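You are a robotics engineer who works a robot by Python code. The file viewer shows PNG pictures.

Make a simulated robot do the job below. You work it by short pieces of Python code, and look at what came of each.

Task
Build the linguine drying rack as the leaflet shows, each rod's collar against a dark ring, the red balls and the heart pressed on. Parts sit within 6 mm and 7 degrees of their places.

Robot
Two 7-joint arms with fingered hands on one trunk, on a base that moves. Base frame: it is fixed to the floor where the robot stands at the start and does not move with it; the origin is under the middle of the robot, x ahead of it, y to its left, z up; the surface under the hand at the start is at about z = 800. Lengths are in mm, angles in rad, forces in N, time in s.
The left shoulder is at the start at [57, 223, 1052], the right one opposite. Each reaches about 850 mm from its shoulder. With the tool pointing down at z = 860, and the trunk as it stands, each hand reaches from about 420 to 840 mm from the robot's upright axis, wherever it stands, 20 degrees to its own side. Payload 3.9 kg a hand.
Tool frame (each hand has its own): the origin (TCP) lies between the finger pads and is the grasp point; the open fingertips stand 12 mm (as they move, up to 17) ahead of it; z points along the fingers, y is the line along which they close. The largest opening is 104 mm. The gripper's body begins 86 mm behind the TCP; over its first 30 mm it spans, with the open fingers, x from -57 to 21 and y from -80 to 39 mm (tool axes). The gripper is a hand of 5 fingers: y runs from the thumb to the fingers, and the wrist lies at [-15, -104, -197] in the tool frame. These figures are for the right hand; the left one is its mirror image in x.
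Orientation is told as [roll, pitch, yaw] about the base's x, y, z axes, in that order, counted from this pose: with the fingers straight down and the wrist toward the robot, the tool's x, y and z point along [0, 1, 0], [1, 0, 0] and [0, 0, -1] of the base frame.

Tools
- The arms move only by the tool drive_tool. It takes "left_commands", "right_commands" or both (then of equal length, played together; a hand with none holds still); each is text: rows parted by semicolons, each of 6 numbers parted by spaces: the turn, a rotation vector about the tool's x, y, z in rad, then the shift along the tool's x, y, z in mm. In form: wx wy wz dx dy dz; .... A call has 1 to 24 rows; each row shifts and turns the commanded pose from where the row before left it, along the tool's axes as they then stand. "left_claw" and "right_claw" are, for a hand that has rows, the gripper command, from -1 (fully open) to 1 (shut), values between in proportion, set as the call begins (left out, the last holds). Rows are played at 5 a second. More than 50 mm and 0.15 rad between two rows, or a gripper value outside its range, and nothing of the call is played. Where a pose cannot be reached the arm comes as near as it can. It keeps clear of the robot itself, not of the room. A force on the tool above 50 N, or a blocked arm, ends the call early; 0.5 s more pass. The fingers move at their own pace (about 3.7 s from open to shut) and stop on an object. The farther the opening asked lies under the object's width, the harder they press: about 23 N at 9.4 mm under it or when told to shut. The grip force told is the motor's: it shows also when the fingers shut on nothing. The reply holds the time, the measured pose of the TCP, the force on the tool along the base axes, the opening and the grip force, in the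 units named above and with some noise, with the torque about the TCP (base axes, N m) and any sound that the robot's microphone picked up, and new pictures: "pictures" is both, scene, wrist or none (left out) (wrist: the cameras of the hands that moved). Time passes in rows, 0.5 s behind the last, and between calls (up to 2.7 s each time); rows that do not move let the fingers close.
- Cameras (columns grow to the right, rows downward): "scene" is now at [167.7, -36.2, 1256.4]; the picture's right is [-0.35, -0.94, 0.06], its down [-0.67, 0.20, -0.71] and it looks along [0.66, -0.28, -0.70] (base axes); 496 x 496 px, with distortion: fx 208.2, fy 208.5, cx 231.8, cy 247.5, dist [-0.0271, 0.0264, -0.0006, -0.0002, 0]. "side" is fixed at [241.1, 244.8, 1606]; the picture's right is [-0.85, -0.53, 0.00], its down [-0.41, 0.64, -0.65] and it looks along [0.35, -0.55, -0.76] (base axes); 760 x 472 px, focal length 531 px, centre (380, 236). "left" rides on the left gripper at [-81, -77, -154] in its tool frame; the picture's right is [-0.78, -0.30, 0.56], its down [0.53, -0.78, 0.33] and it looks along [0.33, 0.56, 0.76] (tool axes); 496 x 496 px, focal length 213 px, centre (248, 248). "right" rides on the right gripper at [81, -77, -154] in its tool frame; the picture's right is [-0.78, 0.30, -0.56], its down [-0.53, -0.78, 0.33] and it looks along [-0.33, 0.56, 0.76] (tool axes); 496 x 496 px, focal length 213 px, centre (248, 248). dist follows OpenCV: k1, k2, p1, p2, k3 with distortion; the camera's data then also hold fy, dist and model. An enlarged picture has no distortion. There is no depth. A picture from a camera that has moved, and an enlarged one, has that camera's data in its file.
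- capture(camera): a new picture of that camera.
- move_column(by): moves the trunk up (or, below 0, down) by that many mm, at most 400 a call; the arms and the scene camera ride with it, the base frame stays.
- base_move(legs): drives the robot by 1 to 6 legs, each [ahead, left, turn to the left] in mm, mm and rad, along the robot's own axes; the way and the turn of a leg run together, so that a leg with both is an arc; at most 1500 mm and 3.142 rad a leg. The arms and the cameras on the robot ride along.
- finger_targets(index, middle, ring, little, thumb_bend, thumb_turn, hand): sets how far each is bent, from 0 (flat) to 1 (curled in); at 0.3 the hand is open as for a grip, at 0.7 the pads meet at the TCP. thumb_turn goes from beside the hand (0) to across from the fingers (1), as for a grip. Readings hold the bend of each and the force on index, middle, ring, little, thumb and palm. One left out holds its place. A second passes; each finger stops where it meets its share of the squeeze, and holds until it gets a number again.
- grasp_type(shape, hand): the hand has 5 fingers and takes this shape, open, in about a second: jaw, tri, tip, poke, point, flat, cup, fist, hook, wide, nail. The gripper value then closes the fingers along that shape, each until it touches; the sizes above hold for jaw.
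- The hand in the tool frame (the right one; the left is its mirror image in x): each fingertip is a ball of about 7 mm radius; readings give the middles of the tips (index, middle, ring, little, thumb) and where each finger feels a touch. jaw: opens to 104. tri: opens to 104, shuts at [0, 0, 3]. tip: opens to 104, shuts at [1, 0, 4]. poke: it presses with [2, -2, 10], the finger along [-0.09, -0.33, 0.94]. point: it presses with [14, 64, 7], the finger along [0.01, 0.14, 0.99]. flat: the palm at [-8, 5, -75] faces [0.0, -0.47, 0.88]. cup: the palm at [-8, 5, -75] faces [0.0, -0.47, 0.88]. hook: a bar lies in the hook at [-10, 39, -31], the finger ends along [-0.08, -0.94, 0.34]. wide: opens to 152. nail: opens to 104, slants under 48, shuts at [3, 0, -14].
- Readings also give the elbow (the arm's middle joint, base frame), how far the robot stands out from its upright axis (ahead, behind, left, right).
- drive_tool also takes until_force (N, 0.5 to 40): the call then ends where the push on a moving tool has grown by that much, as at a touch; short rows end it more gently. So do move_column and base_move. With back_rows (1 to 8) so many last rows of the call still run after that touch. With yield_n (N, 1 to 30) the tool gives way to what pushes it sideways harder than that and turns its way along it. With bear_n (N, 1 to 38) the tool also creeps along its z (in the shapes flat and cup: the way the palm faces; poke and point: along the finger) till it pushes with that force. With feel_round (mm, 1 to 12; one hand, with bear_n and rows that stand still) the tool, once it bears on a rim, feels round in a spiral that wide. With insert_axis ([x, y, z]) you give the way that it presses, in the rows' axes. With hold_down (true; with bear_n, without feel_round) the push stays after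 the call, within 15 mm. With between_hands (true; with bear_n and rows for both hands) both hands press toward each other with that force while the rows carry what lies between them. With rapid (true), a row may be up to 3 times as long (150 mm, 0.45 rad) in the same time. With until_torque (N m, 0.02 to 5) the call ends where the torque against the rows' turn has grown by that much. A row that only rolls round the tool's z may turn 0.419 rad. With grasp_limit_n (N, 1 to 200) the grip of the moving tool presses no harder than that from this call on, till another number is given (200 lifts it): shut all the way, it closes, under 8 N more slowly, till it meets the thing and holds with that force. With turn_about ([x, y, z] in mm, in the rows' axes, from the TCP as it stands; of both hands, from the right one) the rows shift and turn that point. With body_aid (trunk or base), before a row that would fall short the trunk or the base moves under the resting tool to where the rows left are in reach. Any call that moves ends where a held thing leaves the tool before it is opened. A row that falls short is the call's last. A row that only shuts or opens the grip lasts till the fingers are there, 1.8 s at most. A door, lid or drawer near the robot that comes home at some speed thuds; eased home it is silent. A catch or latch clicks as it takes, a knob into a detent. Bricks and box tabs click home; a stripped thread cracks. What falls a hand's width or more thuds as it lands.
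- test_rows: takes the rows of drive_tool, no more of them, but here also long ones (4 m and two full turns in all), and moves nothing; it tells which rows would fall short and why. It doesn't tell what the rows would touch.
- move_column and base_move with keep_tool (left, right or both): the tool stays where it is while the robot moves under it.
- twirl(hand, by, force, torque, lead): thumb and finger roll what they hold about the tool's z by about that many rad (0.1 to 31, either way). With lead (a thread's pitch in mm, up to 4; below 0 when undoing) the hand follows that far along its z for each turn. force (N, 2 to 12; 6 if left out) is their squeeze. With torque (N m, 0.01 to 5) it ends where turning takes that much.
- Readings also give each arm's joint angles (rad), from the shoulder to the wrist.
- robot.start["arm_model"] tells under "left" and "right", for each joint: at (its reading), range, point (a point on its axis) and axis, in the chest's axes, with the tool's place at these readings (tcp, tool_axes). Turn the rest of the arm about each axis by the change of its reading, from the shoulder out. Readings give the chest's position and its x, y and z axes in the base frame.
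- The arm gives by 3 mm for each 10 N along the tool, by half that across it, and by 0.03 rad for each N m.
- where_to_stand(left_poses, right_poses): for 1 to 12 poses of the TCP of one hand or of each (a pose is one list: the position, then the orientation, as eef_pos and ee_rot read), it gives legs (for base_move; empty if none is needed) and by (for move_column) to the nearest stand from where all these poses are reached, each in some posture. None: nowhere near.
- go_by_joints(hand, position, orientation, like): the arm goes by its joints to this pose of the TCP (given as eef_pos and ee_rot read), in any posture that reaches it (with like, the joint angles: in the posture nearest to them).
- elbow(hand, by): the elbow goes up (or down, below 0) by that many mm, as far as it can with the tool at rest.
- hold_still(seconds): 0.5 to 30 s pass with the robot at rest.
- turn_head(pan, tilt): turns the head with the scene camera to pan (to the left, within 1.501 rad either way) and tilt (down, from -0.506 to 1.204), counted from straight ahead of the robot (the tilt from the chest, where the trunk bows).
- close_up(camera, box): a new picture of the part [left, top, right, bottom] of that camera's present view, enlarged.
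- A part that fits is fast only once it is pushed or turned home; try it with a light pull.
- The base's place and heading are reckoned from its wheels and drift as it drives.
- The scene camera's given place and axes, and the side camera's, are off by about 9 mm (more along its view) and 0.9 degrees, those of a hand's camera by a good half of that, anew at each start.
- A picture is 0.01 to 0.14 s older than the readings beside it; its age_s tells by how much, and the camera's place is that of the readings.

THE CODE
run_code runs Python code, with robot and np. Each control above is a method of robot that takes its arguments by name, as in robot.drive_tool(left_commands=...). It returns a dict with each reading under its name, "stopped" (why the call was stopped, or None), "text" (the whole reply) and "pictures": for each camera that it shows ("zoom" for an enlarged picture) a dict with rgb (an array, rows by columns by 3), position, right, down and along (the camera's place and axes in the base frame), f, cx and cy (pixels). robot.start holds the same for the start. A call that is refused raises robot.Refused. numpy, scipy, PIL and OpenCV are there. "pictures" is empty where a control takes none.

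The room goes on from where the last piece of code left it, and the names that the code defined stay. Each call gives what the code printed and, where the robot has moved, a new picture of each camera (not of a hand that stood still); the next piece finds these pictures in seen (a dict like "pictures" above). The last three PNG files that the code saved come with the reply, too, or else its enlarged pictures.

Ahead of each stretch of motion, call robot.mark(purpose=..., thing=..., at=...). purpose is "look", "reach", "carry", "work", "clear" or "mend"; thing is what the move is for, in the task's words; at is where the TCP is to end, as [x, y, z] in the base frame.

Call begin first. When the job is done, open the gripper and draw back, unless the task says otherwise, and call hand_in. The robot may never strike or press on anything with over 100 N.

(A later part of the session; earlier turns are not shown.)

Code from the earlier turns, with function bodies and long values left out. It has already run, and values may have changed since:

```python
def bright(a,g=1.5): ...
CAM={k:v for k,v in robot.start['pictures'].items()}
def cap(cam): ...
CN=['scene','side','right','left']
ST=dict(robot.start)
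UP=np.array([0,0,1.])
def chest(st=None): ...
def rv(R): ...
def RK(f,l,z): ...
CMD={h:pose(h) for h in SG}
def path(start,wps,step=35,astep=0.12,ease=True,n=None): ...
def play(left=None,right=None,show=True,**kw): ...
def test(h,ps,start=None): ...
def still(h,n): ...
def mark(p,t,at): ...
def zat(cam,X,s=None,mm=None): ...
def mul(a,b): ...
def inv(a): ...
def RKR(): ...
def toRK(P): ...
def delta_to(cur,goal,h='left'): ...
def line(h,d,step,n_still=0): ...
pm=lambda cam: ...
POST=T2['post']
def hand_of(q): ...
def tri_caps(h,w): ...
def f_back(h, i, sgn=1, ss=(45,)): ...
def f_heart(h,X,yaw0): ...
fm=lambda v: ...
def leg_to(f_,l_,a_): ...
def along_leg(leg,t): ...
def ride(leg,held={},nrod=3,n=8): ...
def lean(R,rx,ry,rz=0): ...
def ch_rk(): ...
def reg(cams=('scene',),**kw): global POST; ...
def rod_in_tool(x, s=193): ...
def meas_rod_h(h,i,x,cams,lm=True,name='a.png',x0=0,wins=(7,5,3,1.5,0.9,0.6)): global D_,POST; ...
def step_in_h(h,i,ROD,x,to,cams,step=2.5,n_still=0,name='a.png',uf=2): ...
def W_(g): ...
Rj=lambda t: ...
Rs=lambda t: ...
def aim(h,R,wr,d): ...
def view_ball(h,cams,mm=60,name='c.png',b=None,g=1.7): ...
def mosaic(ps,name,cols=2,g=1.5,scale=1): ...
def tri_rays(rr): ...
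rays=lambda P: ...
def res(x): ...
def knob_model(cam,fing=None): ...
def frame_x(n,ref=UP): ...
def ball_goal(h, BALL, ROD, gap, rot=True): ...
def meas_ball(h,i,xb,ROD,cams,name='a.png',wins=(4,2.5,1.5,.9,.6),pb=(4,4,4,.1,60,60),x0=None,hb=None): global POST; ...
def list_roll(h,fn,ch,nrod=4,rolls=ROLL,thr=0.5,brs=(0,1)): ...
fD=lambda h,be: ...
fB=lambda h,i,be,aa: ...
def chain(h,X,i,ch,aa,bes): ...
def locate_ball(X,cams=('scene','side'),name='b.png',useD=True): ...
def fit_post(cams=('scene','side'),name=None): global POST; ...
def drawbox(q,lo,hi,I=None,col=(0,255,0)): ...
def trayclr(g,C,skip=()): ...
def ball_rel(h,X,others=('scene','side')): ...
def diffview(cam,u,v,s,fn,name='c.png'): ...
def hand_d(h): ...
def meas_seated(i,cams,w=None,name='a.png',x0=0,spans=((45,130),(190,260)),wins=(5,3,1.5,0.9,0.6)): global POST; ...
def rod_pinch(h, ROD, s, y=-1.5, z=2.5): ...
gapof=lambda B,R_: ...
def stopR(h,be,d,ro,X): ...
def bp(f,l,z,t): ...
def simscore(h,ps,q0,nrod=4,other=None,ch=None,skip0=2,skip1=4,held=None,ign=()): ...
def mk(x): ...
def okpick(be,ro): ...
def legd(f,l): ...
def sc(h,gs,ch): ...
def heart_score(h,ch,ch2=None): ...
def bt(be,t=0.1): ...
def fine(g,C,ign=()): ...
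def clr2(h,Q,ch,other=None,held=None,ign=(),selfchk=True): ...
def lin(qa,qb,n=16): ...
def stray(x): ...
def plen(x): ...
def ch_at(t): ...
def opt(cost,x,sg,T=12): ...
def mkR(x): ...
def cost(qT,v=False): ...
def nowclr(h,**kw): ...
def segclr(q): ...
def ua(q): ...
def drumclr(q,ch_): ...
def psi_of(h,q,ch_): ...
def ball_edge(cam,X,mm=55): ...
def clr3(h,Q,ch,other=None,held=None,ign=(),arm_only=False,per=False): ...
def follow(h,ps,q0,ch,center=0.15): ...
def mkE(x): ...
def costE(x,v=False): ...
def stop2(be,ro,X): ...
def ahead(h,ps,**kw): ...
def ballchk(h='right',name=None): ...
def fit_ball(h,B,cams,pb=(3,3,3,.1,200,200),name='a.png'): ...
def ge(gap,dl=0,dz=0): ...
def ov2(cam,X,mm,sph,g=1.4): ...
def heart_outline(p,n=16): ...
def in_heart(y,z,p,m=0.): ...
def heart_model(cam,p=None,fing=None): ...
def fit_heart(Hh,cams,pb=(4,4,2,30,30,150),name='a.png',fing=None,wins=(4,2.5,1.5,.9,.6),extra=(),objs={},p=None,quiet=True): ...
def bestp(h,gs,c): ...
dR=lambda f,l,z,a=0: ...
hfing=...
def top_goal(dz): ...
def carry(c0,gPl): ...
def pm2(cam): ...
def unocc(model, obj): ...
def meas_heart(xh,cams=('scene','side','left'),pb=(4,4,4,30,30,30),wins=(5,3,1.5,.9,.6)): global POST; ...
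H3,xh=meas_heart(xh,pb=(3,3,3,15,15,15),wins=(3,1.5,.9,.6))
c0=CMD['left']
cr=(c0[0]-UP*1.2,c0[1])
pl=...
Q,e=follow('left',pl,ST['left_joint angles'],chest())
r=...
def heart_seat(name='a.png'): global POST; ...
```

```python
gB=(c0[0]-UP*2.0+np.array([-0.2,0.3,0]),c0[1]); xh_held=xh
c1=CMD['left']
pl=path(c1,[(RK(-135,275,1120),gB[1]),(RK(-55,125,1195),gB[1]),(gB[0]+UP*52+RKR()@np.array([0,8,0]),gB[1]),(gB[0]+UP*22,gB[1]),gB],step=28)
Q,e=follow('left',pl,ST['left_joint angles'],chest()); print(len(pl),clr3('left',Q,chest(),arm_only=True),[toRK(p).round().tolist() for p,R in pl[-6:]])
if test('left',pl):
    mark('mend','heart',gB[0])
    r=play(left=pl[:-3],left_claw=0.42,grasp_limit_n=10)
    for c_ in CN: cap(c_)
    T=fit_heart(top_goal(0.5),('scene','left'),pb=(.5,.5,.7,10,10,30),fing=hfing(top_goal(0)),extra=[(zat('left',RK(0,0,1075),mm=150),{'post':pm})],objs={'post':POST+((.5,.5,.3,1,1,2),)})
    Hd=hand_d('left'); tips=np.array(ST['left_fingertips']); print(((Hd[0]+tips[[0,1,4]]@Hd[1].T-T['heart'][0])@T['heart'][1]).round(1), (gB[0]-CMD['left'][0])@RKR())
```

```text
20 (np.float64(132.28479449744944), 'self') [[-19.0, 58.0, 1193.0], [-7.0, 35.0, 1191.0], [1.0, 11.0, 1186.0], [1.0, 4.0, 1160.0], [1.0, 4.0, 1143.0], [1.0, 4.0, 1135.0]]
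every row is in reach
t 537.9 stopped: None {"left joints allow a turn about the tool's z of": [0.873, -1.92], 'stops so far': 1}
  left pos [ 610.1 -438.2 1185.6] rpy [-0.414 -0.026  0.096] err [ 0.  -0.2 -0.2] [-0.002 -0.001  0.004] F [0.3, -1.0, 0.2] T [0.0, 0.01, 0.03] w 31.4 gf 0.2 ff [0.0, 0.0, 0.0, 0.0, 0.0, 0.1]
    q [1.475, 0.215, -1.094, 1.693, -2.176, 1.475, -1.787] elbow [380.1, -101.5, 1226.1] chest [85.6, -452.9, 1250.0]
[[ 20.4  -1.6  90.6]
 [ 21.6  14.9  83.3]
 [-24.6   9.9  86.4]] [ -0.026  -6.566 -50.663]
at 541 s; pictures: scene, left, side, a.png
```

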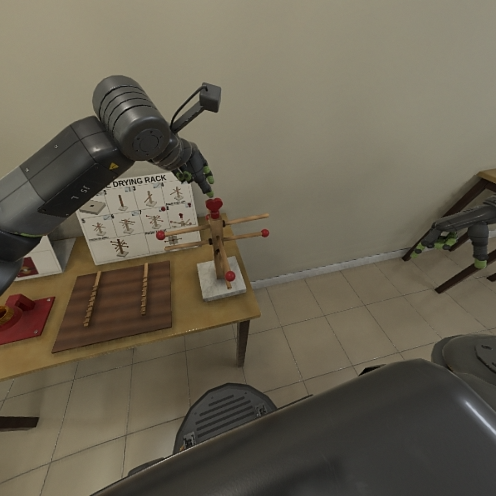

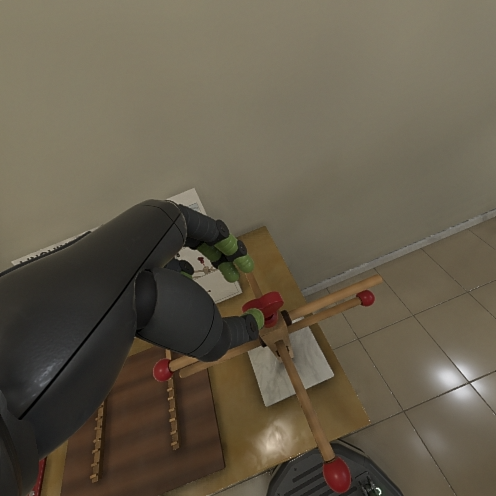

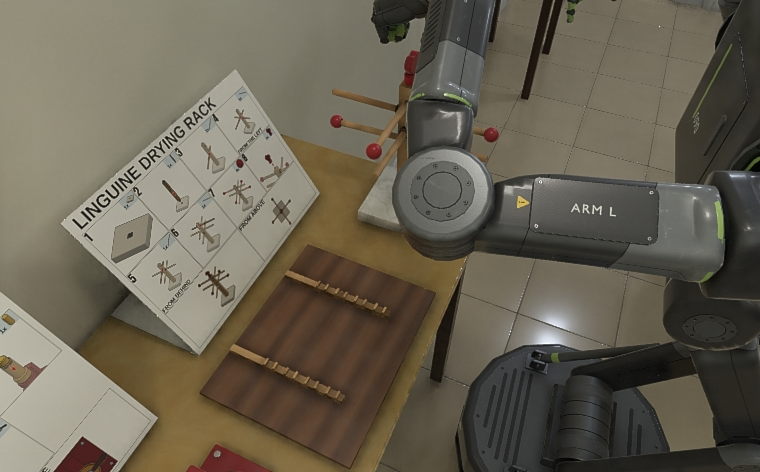

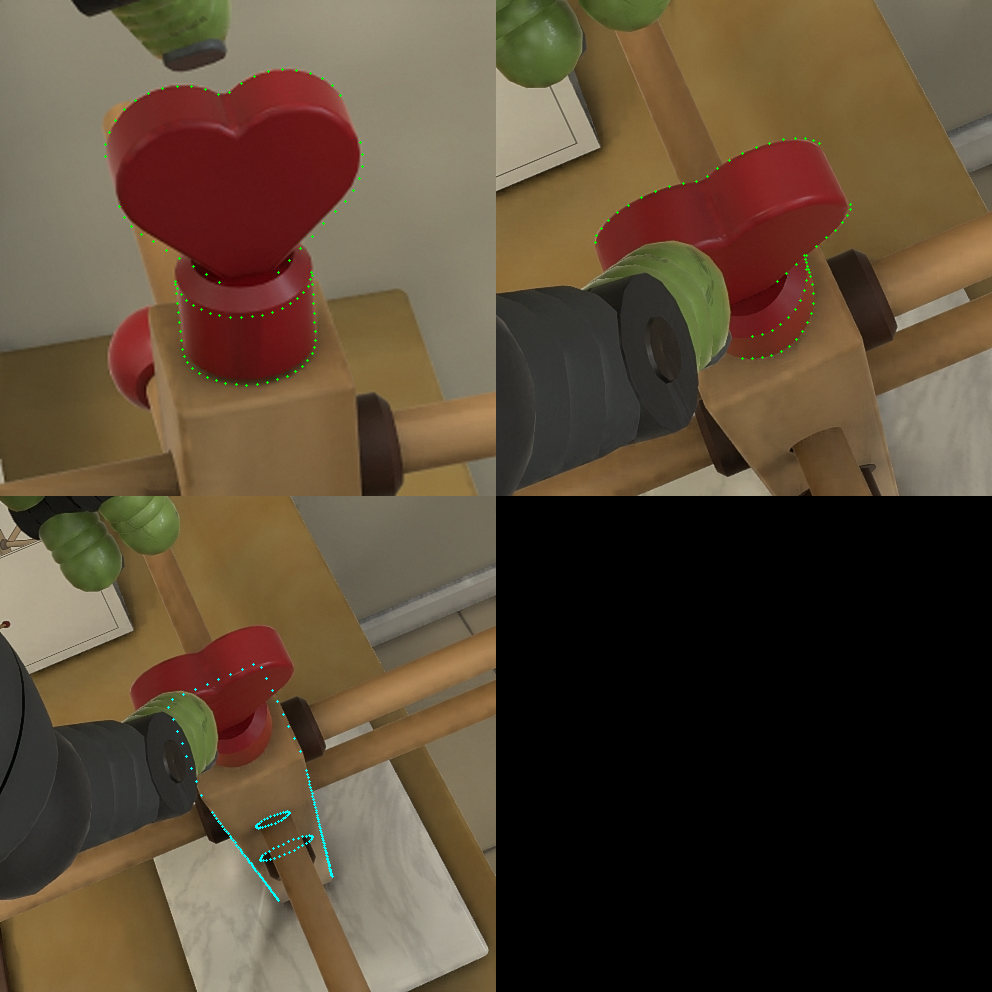

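```python
gB2=(gB[0]+UP*1.0+RKR()@np.array([0.5,0,0]),gB[1])
r=play(left=path(CMD['left'],[(gB2[0]+UP*25,gB[1]),gB2],step=14),left_claw=0.56)
for c_ in CN: cap(c_)
T=fit_heart(top_goal(1.2),('scene','side','left'),pb=(.7,.7,1,15,15,30),fing=hfing(top_goal(0)),extra=[(zat(c_,RK(0,0,1075),mm=150),{'post':pm if c_=='left' else unocc(pm,POST)}) for c_ in ('scene','side','left')],objs={'post':POST+((.5,.5,.3,1,1,2),)},wins=(2,1.2,.8,.6))
POST=T['post']; Hd=hand_d('left'); tips=np.array(ST['left_fingertips']); print(((Hd[0]+tips[[0,1,4]]@Hd[1].T-T['heart'][0])@T['heart'][1]).round(1)); rel=mul(inv(top_goal(0)),T['heart']); print(rel[0],rv(rel[1]))
print('plate middle in tool',mul(inv(Hd),(T['heart'][0]+T['heart'][1][:,2]*36,np.eye(3)))[0])
```

```text
t 544.3 stopped: None {"left joints allow a turn about the tool's z of": [0.873, -2.094], 'stops so far': 1}
  left pos [ 610.9 -444.4 1136.7] rpy [-0.413 -0.027  0.096] err [-0.7 -0.   0.5] [-0.    -0.002  0.004] F [-0.2, 0.2, 0.5] T [0.0, 0.01, -0.04] w 22.0 gf 0.0 ff [0.1, 0.0, 0.0, 0.0, 0.0, 0.1]
    q [1.393, 0.225, -1.164, 1.717, -2.26, 1.401, -1.754] elbow [376.8, -102.5, 1198.3] chest [85.6, -452.8, 1250.0]
[[ 17.6  -9.4  39.9]
 [ 17.8   7.3  32.8]
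 [-19.5   1.4  35.7]]
[ 0.582 -0.413  1.201] [-0.003 -0.002 -0.008]
plate middle in tool [-0.546  0.616  3.814]
at 549 s; pictures: scene, left, side, a.png
```

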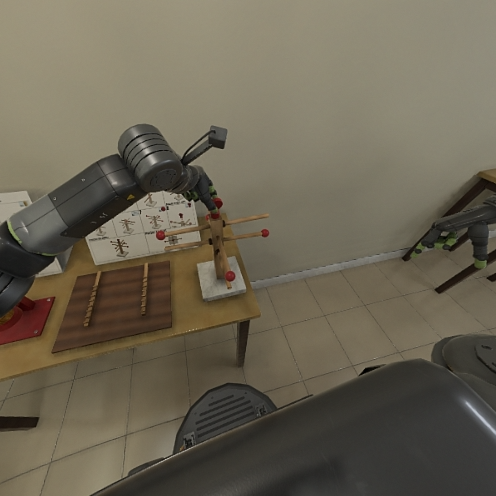

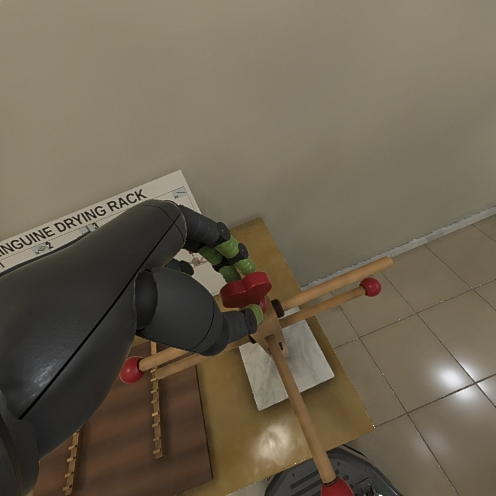

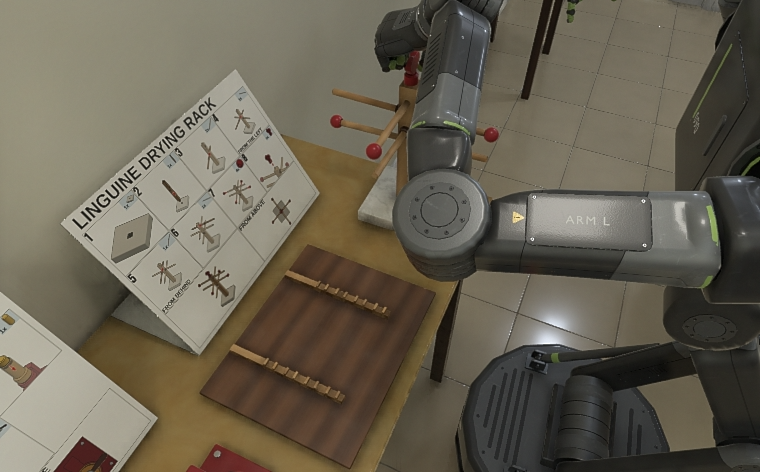

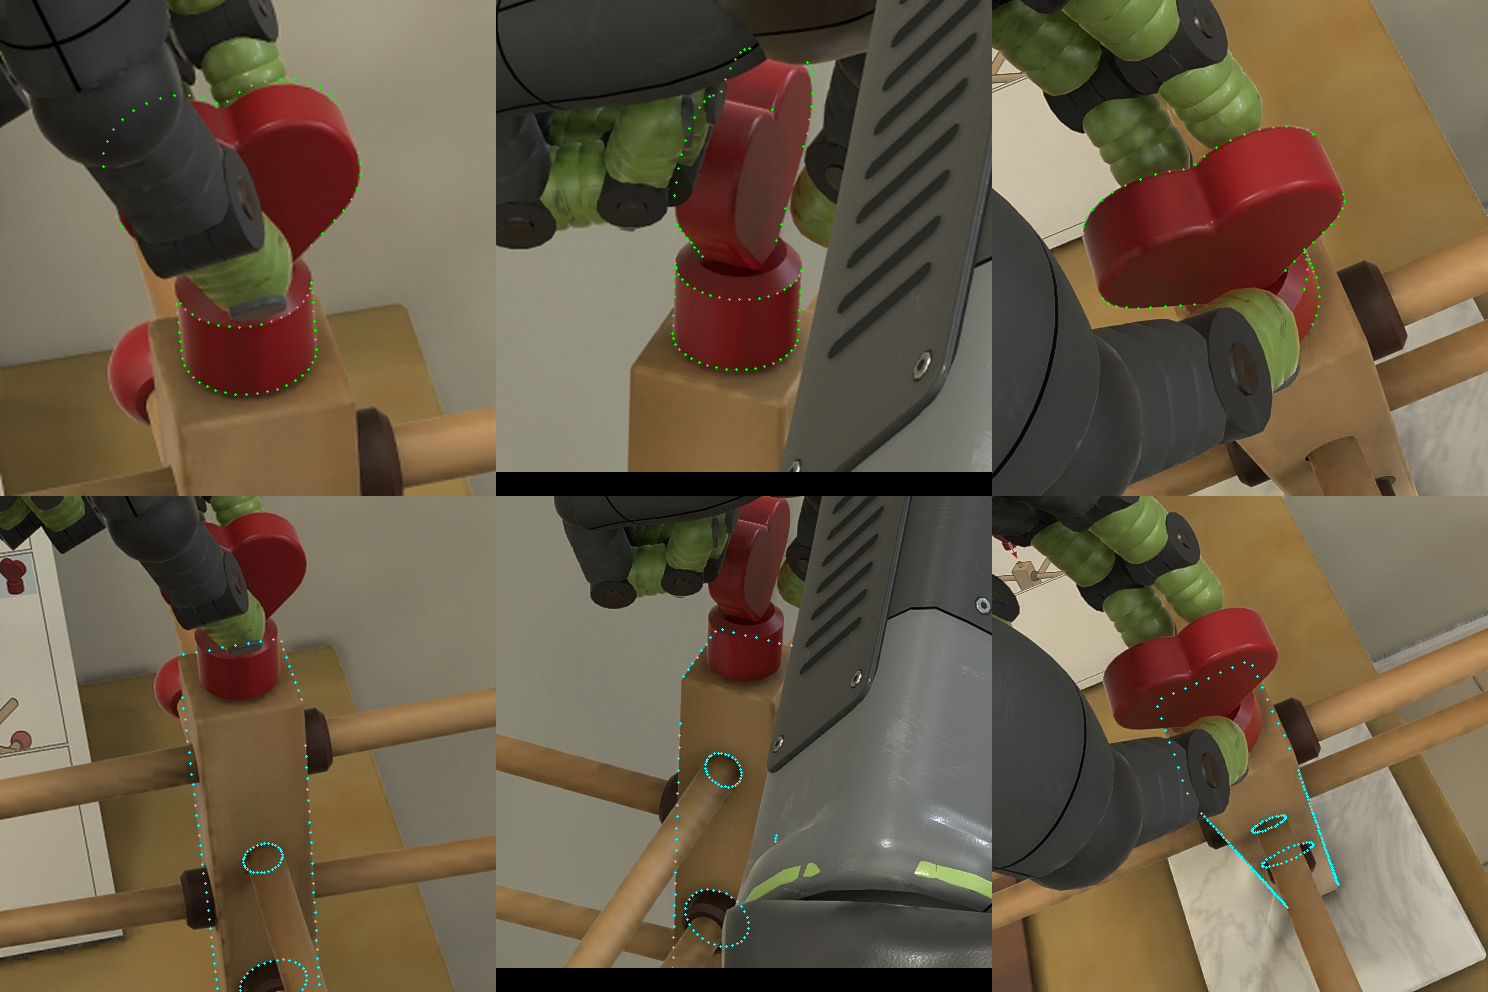

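```python
xh=mul(inv(hand_of(CAM['left'])),T['heart'])
r=play(left=still('left',6),left_claw=1,grasp_limit_n=10)
r=play(left=line('left',POST[1][:,2]*12,2,1),until_force=2.5)
PEGVIS=False; H3,xh=meas_heart(xh,pb=(3,3,3,20,20,20),wins=(3,1.5,.9,.6))
```

```text
t 553.4 stopped: None {'left_mean force': [0.06, -0.09, 0.12], 'left_touch': [[-9.1, 5.8, 2.7], [8.8, 4.4, 4.2], None, None, [0.4, -6.4, 3.1]], 'right_mean force': [-0.01, -0.06, 0.16], "left joints allow a turn about the tool's z of": [0.873, -2.094], 'stops so far': 1}
  left pos [ 610.8 -444.3 1136.8] rpy [-0.413 -0.026  0.095] err [-0.8  0.1  0.6] [-0.001 -0.001  0.003] F [0.0, 0.0, 0.4] T [-0.03, -0.01, -0.02] w 7.8 gf 9.9 ff [3.7, 5.0, 0.1, 0.0, 8.9, 0.0]
    q [1.393, 0.225, -1.164, 1.717, -2.26, 1.401, -1.754] elbow [376.8, -102.5, 1198.3] chest [85.6, -452.8, 1250.0]
t 555.3 stopped: None {'left_touch': [[-8.3, 6.2, 3.1], [7.8, 4.7, 3.6], None, None, [0.3, -6.4, 3.1]], "left joints allow a turn about the tool's z of": [0.873, -2.094], 'stops so far': 1}
  left pos [ 612.6 -444.1 1148.4] rpy [-0.413 -0.026  0.095] err [1.  0.3 0.2] [-0.001 -0.001  0.003] F [-0.3, -0.9, 0.6] T [0.01, 0.0, 0.0] w 7.9 gf 9.8 ff [3.7, 5.1, 0.0, 0.1, 8.8, 0.0]
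    q [1.415, 0.222, -1.152, 1.71, -2.238, 1.415, -1.759] elbow [378.3, -106.4, 1206.0] chest [85.6, -452.9, 1250.0]
heart on post: offset [-0.06 -0.19 13.58] rot [-0.018  0.024 -0.001] | post top [   0.6    0.1 1099.6] [-0.001  0.003  0.003]
at 560 s; pictures: scene, left, side, a.png
```

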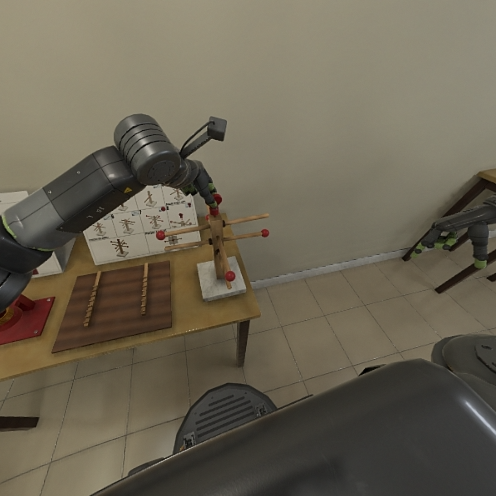

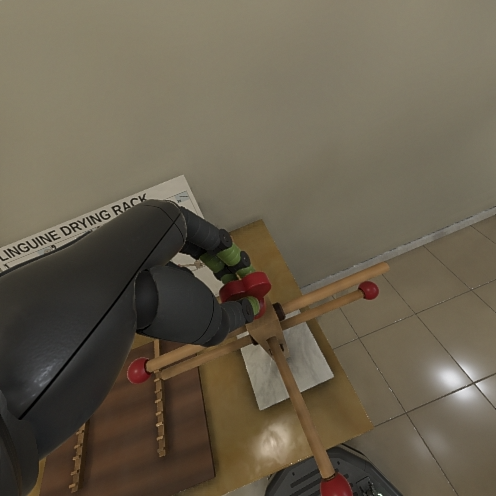

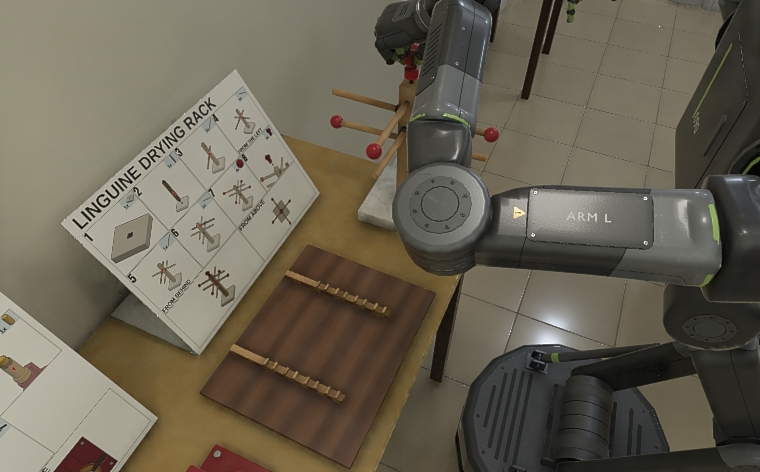

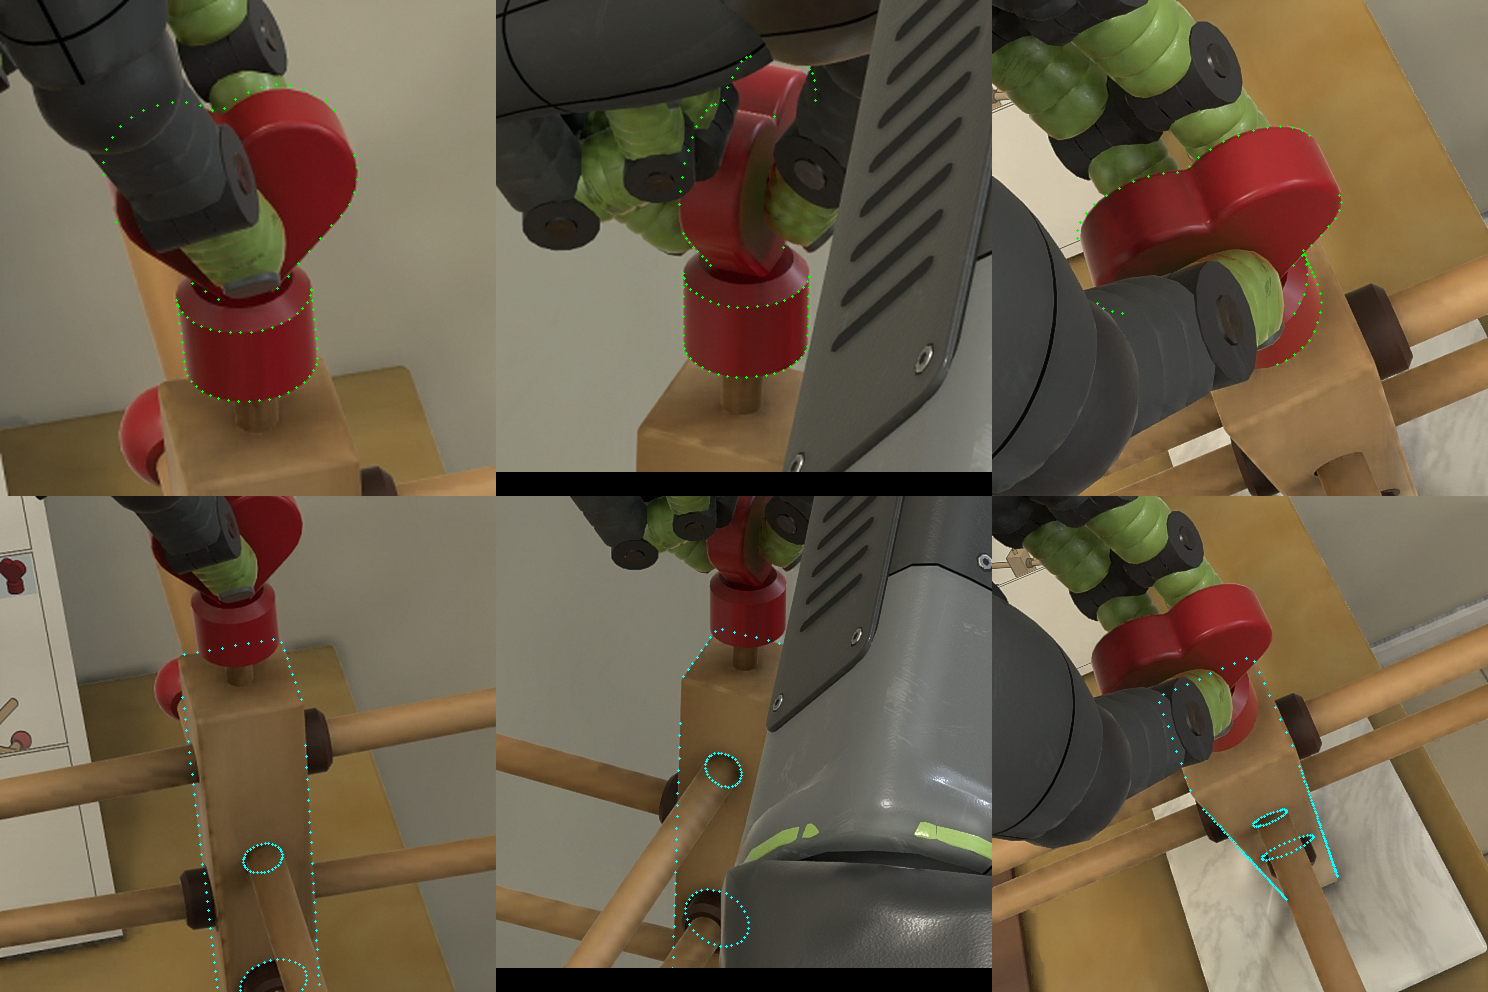

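```python
hy=RKR()@np.array([1.5,0,0])
g1=delta_to(H3,top_goal(12.3),'left'); g2=delta_to(H3,top_goal(5),'left'); g1=(g1[0]+hy*0.7,g1[1]); g2=(g2[0]+hy,g2[1])
mark('work','heart',g2[0]-UP*5)
r=play(left=[g1]+path(g1,[g2],step=1.3,ease=False),until_force=2.5)
H3,xh=meas_heart(xh,pb=(3,3,3,15,15,15),wins=(3,1.5,.9,.6))
```

```text
t 562.2 stopped: None {'left_touch': [[-8.2, 5.8, 4.8], [8.5, 4.9, 3.5], None, None, [0.9, -6.0, 3.2]], "left joints allow a turn about the tool's z of": [0.873, -2.094], 'stops so far': 1}
  left pos [ 610.8 -445.9 1139.2] rpy [-0.399 -0.045  0.096] err [-1.6 -1.2 -0.4] [-0.006  0.002  0.004] F [0.2, -0.6, 0.3] T [-0.04, 0.01, -0.01] w 7.6 gf 10.0 ff [4.0, 5.1, 0.0, 0.0, 9.1, 0.0]
    q [1.407, 0.223, -1.175, 1.726, -2.271, 1.408, -1.751] elbow [378.6, -100.7, 1204.5] chest [85.5, -453.0, 1250.0]
heart on post: offset [0.24 0.23 4.64] rot [ 0.004 -0.007 -0.001] | post top [   0.6    0.2 1099.6] [-0.002  0.003  0.004]
at 567 s; pictures: scene, left, side, a.png
```

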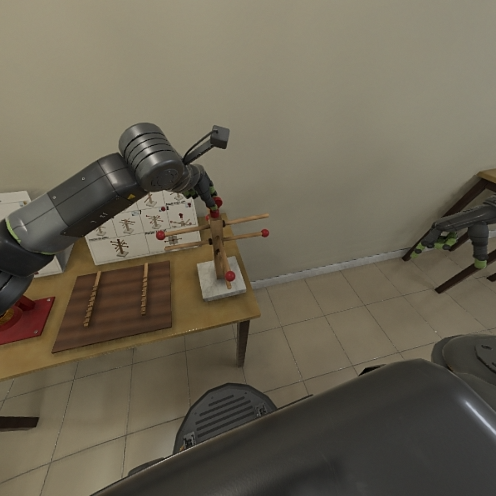

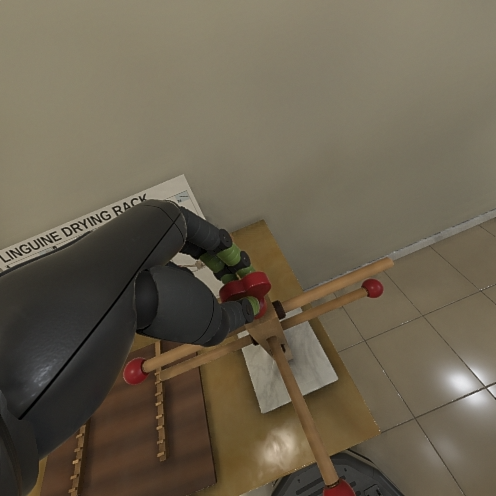

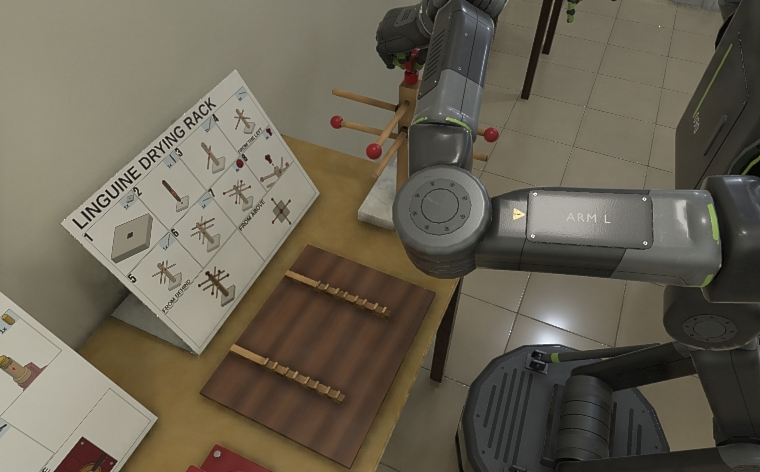

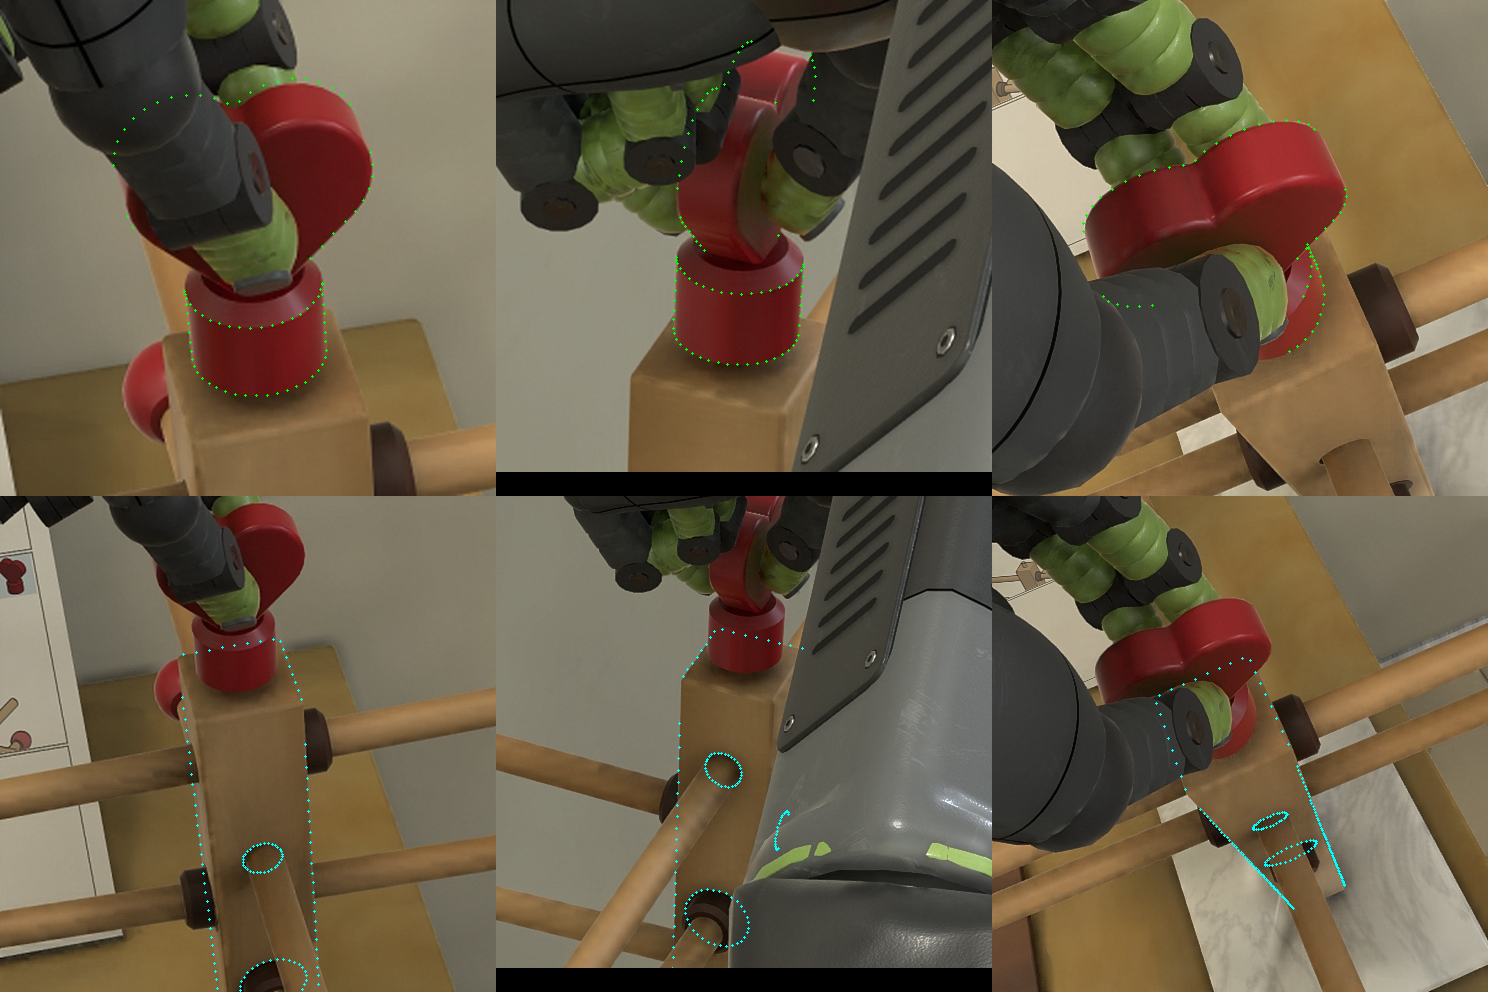

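```python
r=play(left=line('left',-POST[1][:,2]*7.4,0.9,3),until_force=8,grasp_limit_n=14)
H3,xh=meas_heart(xh,pb=(3,3,3,15,15,15),wins=(3,1.5,.9,.6))
```

```text
t 571.5 stopped: None {'left_mean force': [-1.87, 0.31, 4.02], 'left_touch': [[-6.5, 4.8, 3.2], [8.6, 5.4, 2.7], None, None, [1.0, -7.1, 2.2]], 'right_mean force': [0.11, -0.07, -0.09], "left joints allow a turn about the tool's z of": [0.873, -2.094], 'heard': 'snap', 'stops so far': 1}
  left pos [ 610.1 -444.4 1134.5] rpy [-0.398 -0.049  0.096] err [-2.2  0.3  2.3] [-0.005 -0.002  0.004] F [-1.7, 0.3, 4.2] T [0.01, 0.07, -0.02] w 8.0 gf 14.0 ff [5.6, 6.9, 0.1, 0.0, 14.4, 0.0]
    q [1.379, 0.218, -1.162, 1.724, -2.293, 1.41, -1.761] elbow [377.1, -105.5, 1195.1] chest [84.1, -452.4, 1248.5]
heart on post: offset [ 0.28 -0.26  0.09] rot [-0.005 -0.009 -0.027] | post top [   0.7    0.1 1099.5] [-0.001  0.003  0.006]
at 577 s; pictures: scene, left, side, a.png
```

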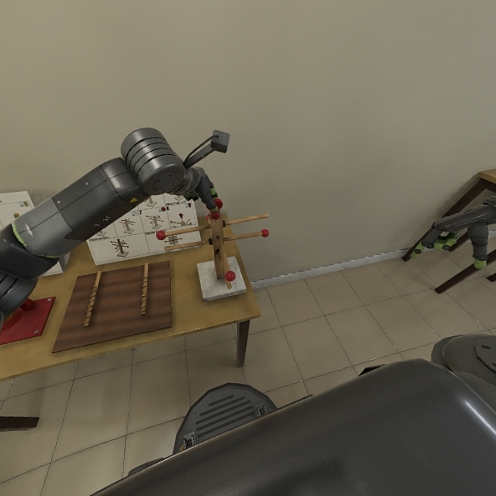

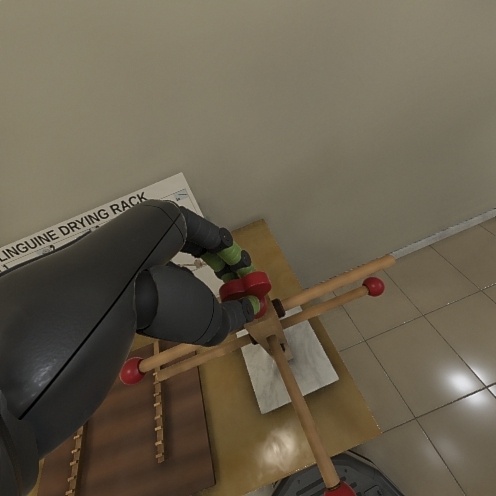

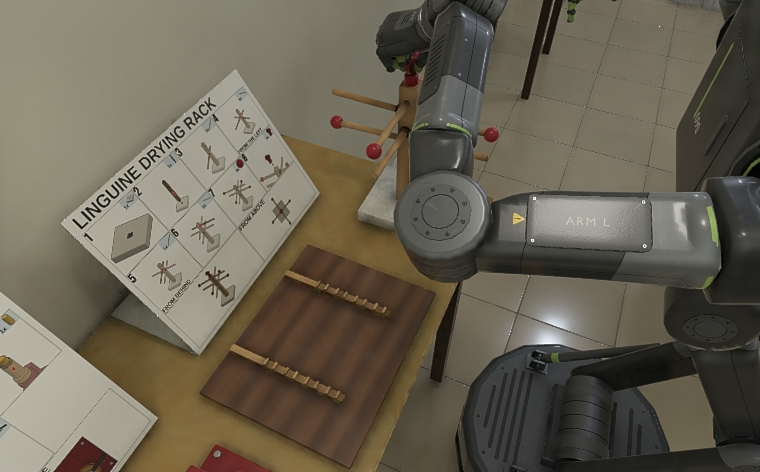

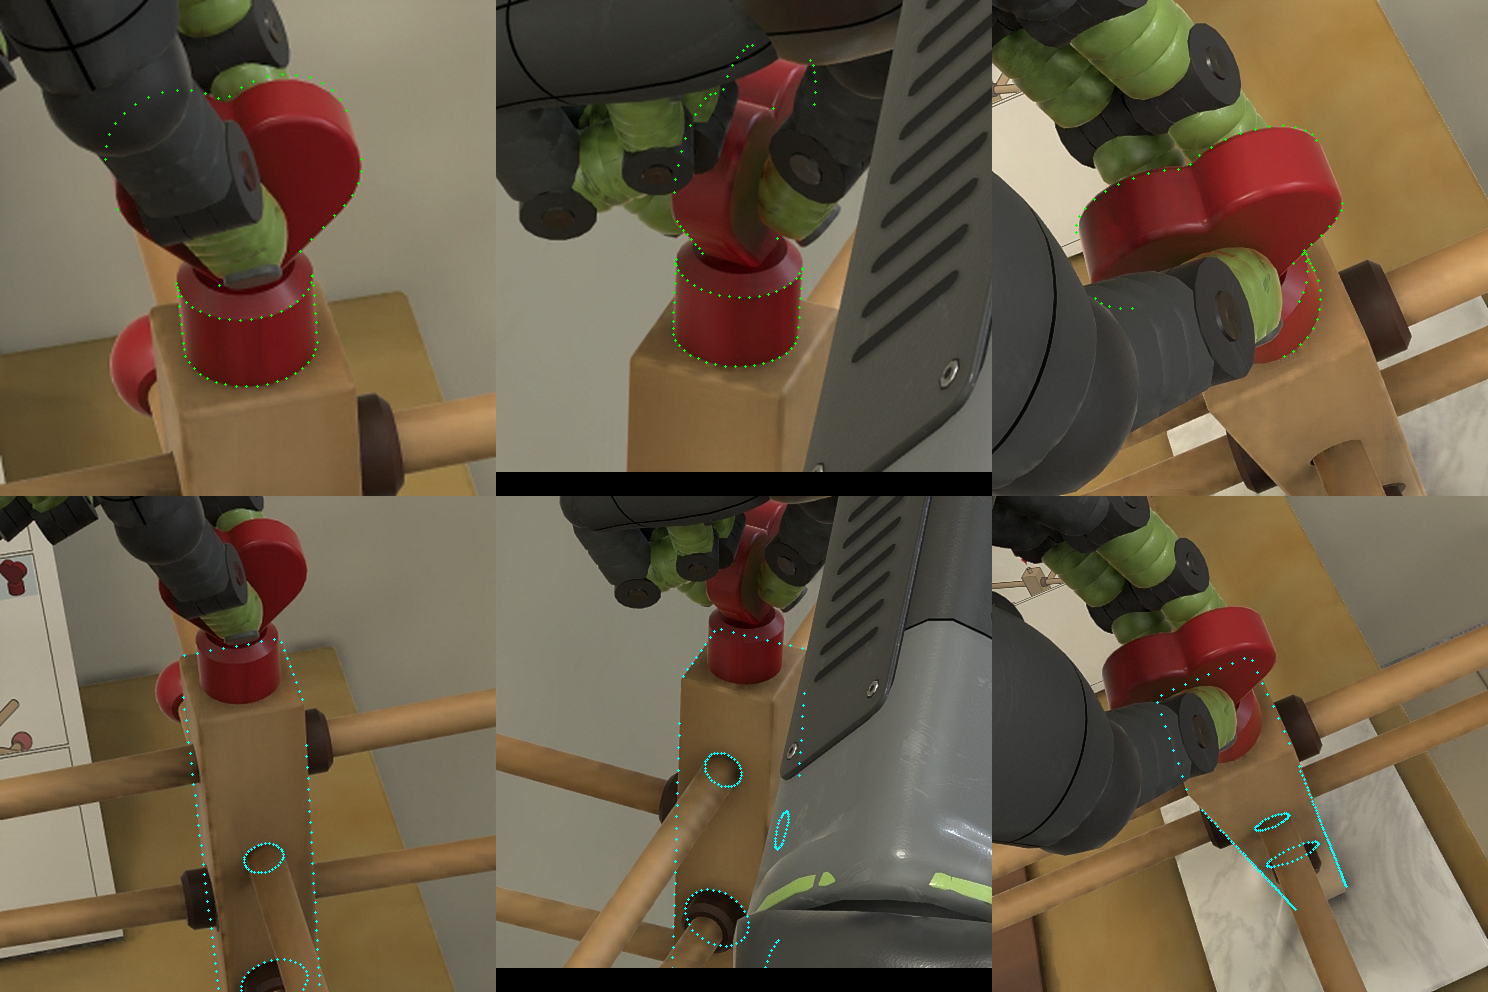

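```python
r=play(left=line('left',UP*2.7+np.array([-1.3,0,0]),0.9,3),show=False); print(r['left_mean force'],r['left_force'],r.get('heard'))
for k in range(3):
    if r['left_mean force'][2]<-0.9 or r.get('heard'): break
    dz=float(np.clip((r['left_mean force'][2]+1.3)/3.5,0.3,0.8))
    r=play(left=line('left',UP*dz,1,3),show=False); print(dz,r['left_mean force'],r['left_force'],r.get('heard'))
Fp=r['left_mean force'][2]
r=play(left=line('left',-UP*1.0,0.5,3)); print('pull was',Fp)
H3,xh=meas_heart(xh,pb=(3,3,3,15,15,15),wins=(3,1.5,.9,.6))
```

```text
[1.09, 0.57, 1.89] [0.3, -0.3, 2.0] None
0.8 [1.24, -0.37, 1.2] [2.5, -0.9, 1.3] None
0.7142857142857143 [0.42, -0.65, -1.39] [0.6, 0.3, -2.2] None
t 584.1 stopped: None {'left_mean force': [0.07, -0.53, -0.36], 'left_touch': [[-8.1, 5.7, 3.7], [10.9, 6.6, 2.7], None, None, [0.3, -6.1, 2.8]], 'right_mean force': [-0.02, -0.1, -0.07], "left joints allow a turn about the tool's z of": [0.873, -2.094], 'stops so far': 1}
  left pos [ 610.4 -445.6 1133.9] rpy [-0.397 -0.046  0.094] err [-0.6 -0.9 -1.6] [-0.004  0.001  0.002] F [1.9, -2.1, 0.4] T [-0.03, -0.02, -0.06] w 9.4 gf 13.7 ff [5.4, 8.4, 0.1, 0.0, 12.3, 0.0]
    q [1.381, 0.222, -1.164, 1.733, -2.292, 1.412, -1.758] elbow [375.9, -104.8, 1195.5] chest [85.6, -454.2, 1249.7]
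pull was -1.39
heart on post: offset [ 0.23 -0.22  0.13] rot [-0.009 -0.011 -0.035] | post top [   0.6    0.3 1099.5] [-0.002  0.003  0.007]
at 589 s; pictures: scene, side, a.png
```

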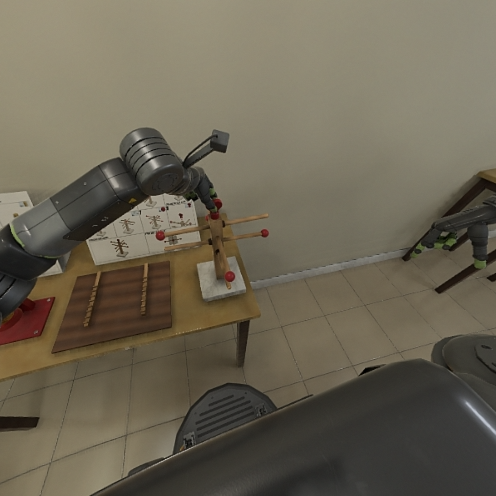

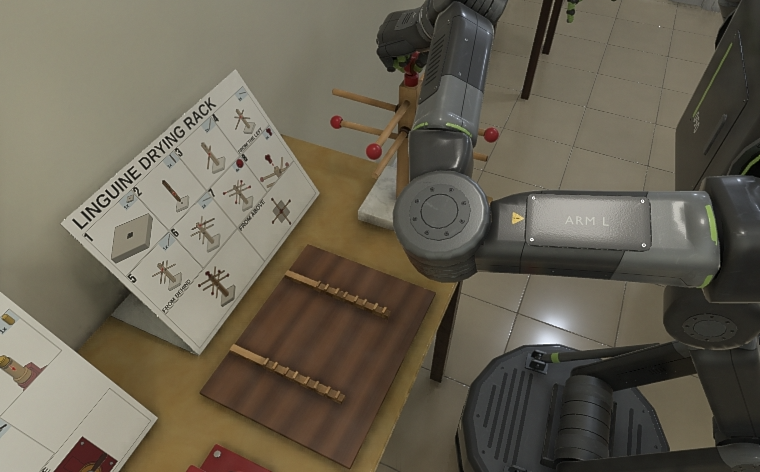

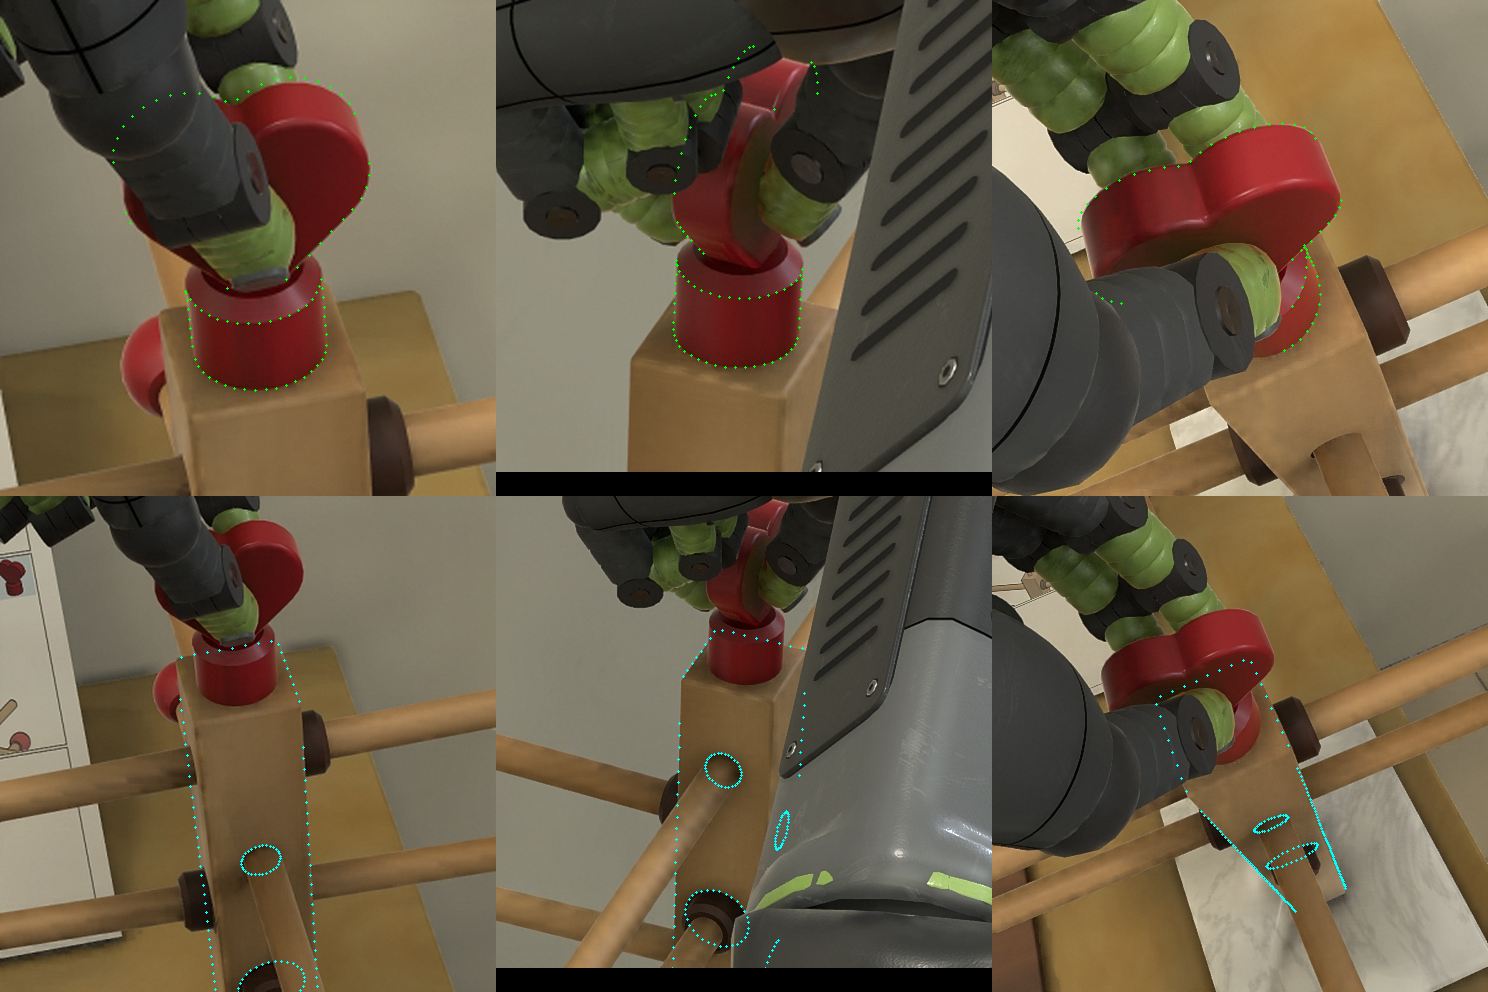

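```python
mark('clear','heart',RK(-165,330,1020))
r=play(left=line('left',-UP*0.4,1,2),left_claw=0.42)
if not r.get('heard') and ST['left_grip_width']>22:
    c0=CMD['left']
    pl=path(c0,[(c0[0]+UP*50+RKR()@np.array([0,10,0]),c0[1]),(RK(-55,125,1195),c0[1]),(RK(-135,275,1120),c0[1]),(RK(-160,325,1020),c0[1])],step=32)
    if test('left',pl): r=play(left=pl,left_claw=-1)
```

```text
t 591.5 stopped: None {'left_mean force': [0.21, 0.06, -0.1], 'right_mean force': [-0.33, -0.08, -0.15], "left joints allow a turn about the tool's z of": [0.873, -2.094], 'stops so far': 1}
  left pos [ 611.  -444.  1135.1] rpy [-0.396 -0.048  0.095] err [-0.   0.7  0. ] [-0.003 -0.001  0.003] F [-0.2, -0.2, -0.4] T [0.01, 0.01, -0.01] w 30.8 gf 0.0 ff [0.0, 0.1, 0.1, 0.1, 0.0, 0.1]
    q [1.381, 0.222, -1.164, 1.735, -2.292, 1.415, -1.756] elbow [375.9, -104.8, 1195.5] chest [85.4, -453.9, 1249.7]
every row is in reach
t 596.2 stopped: None {"left joints allow a turn about the tool's z of": [0.175, -5.585], 'stops so far': 1}
  left pos [ 401.5 -152.6 1019.6] rpy [-0.396 -0.048  0.095] err [-0.3  0.3 -0.4] [-0.003 -0.001  0.003] F [0.4, -0.2, -0.2] T [0.0, -0.01, -0.01] w 97.8 gf 0.1 ff [0.1, 0.0, 0.0, 0.1, 0.1, 0.0]
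    q [0.702, 1.517, -0.932, 2.421, -2.129, 0.724, -2.051] elbow [35.5, 101.0, 1230.8] chest [83.3, -450.7, 1249.7]
at 596 s; pictures: scene, left, side
```

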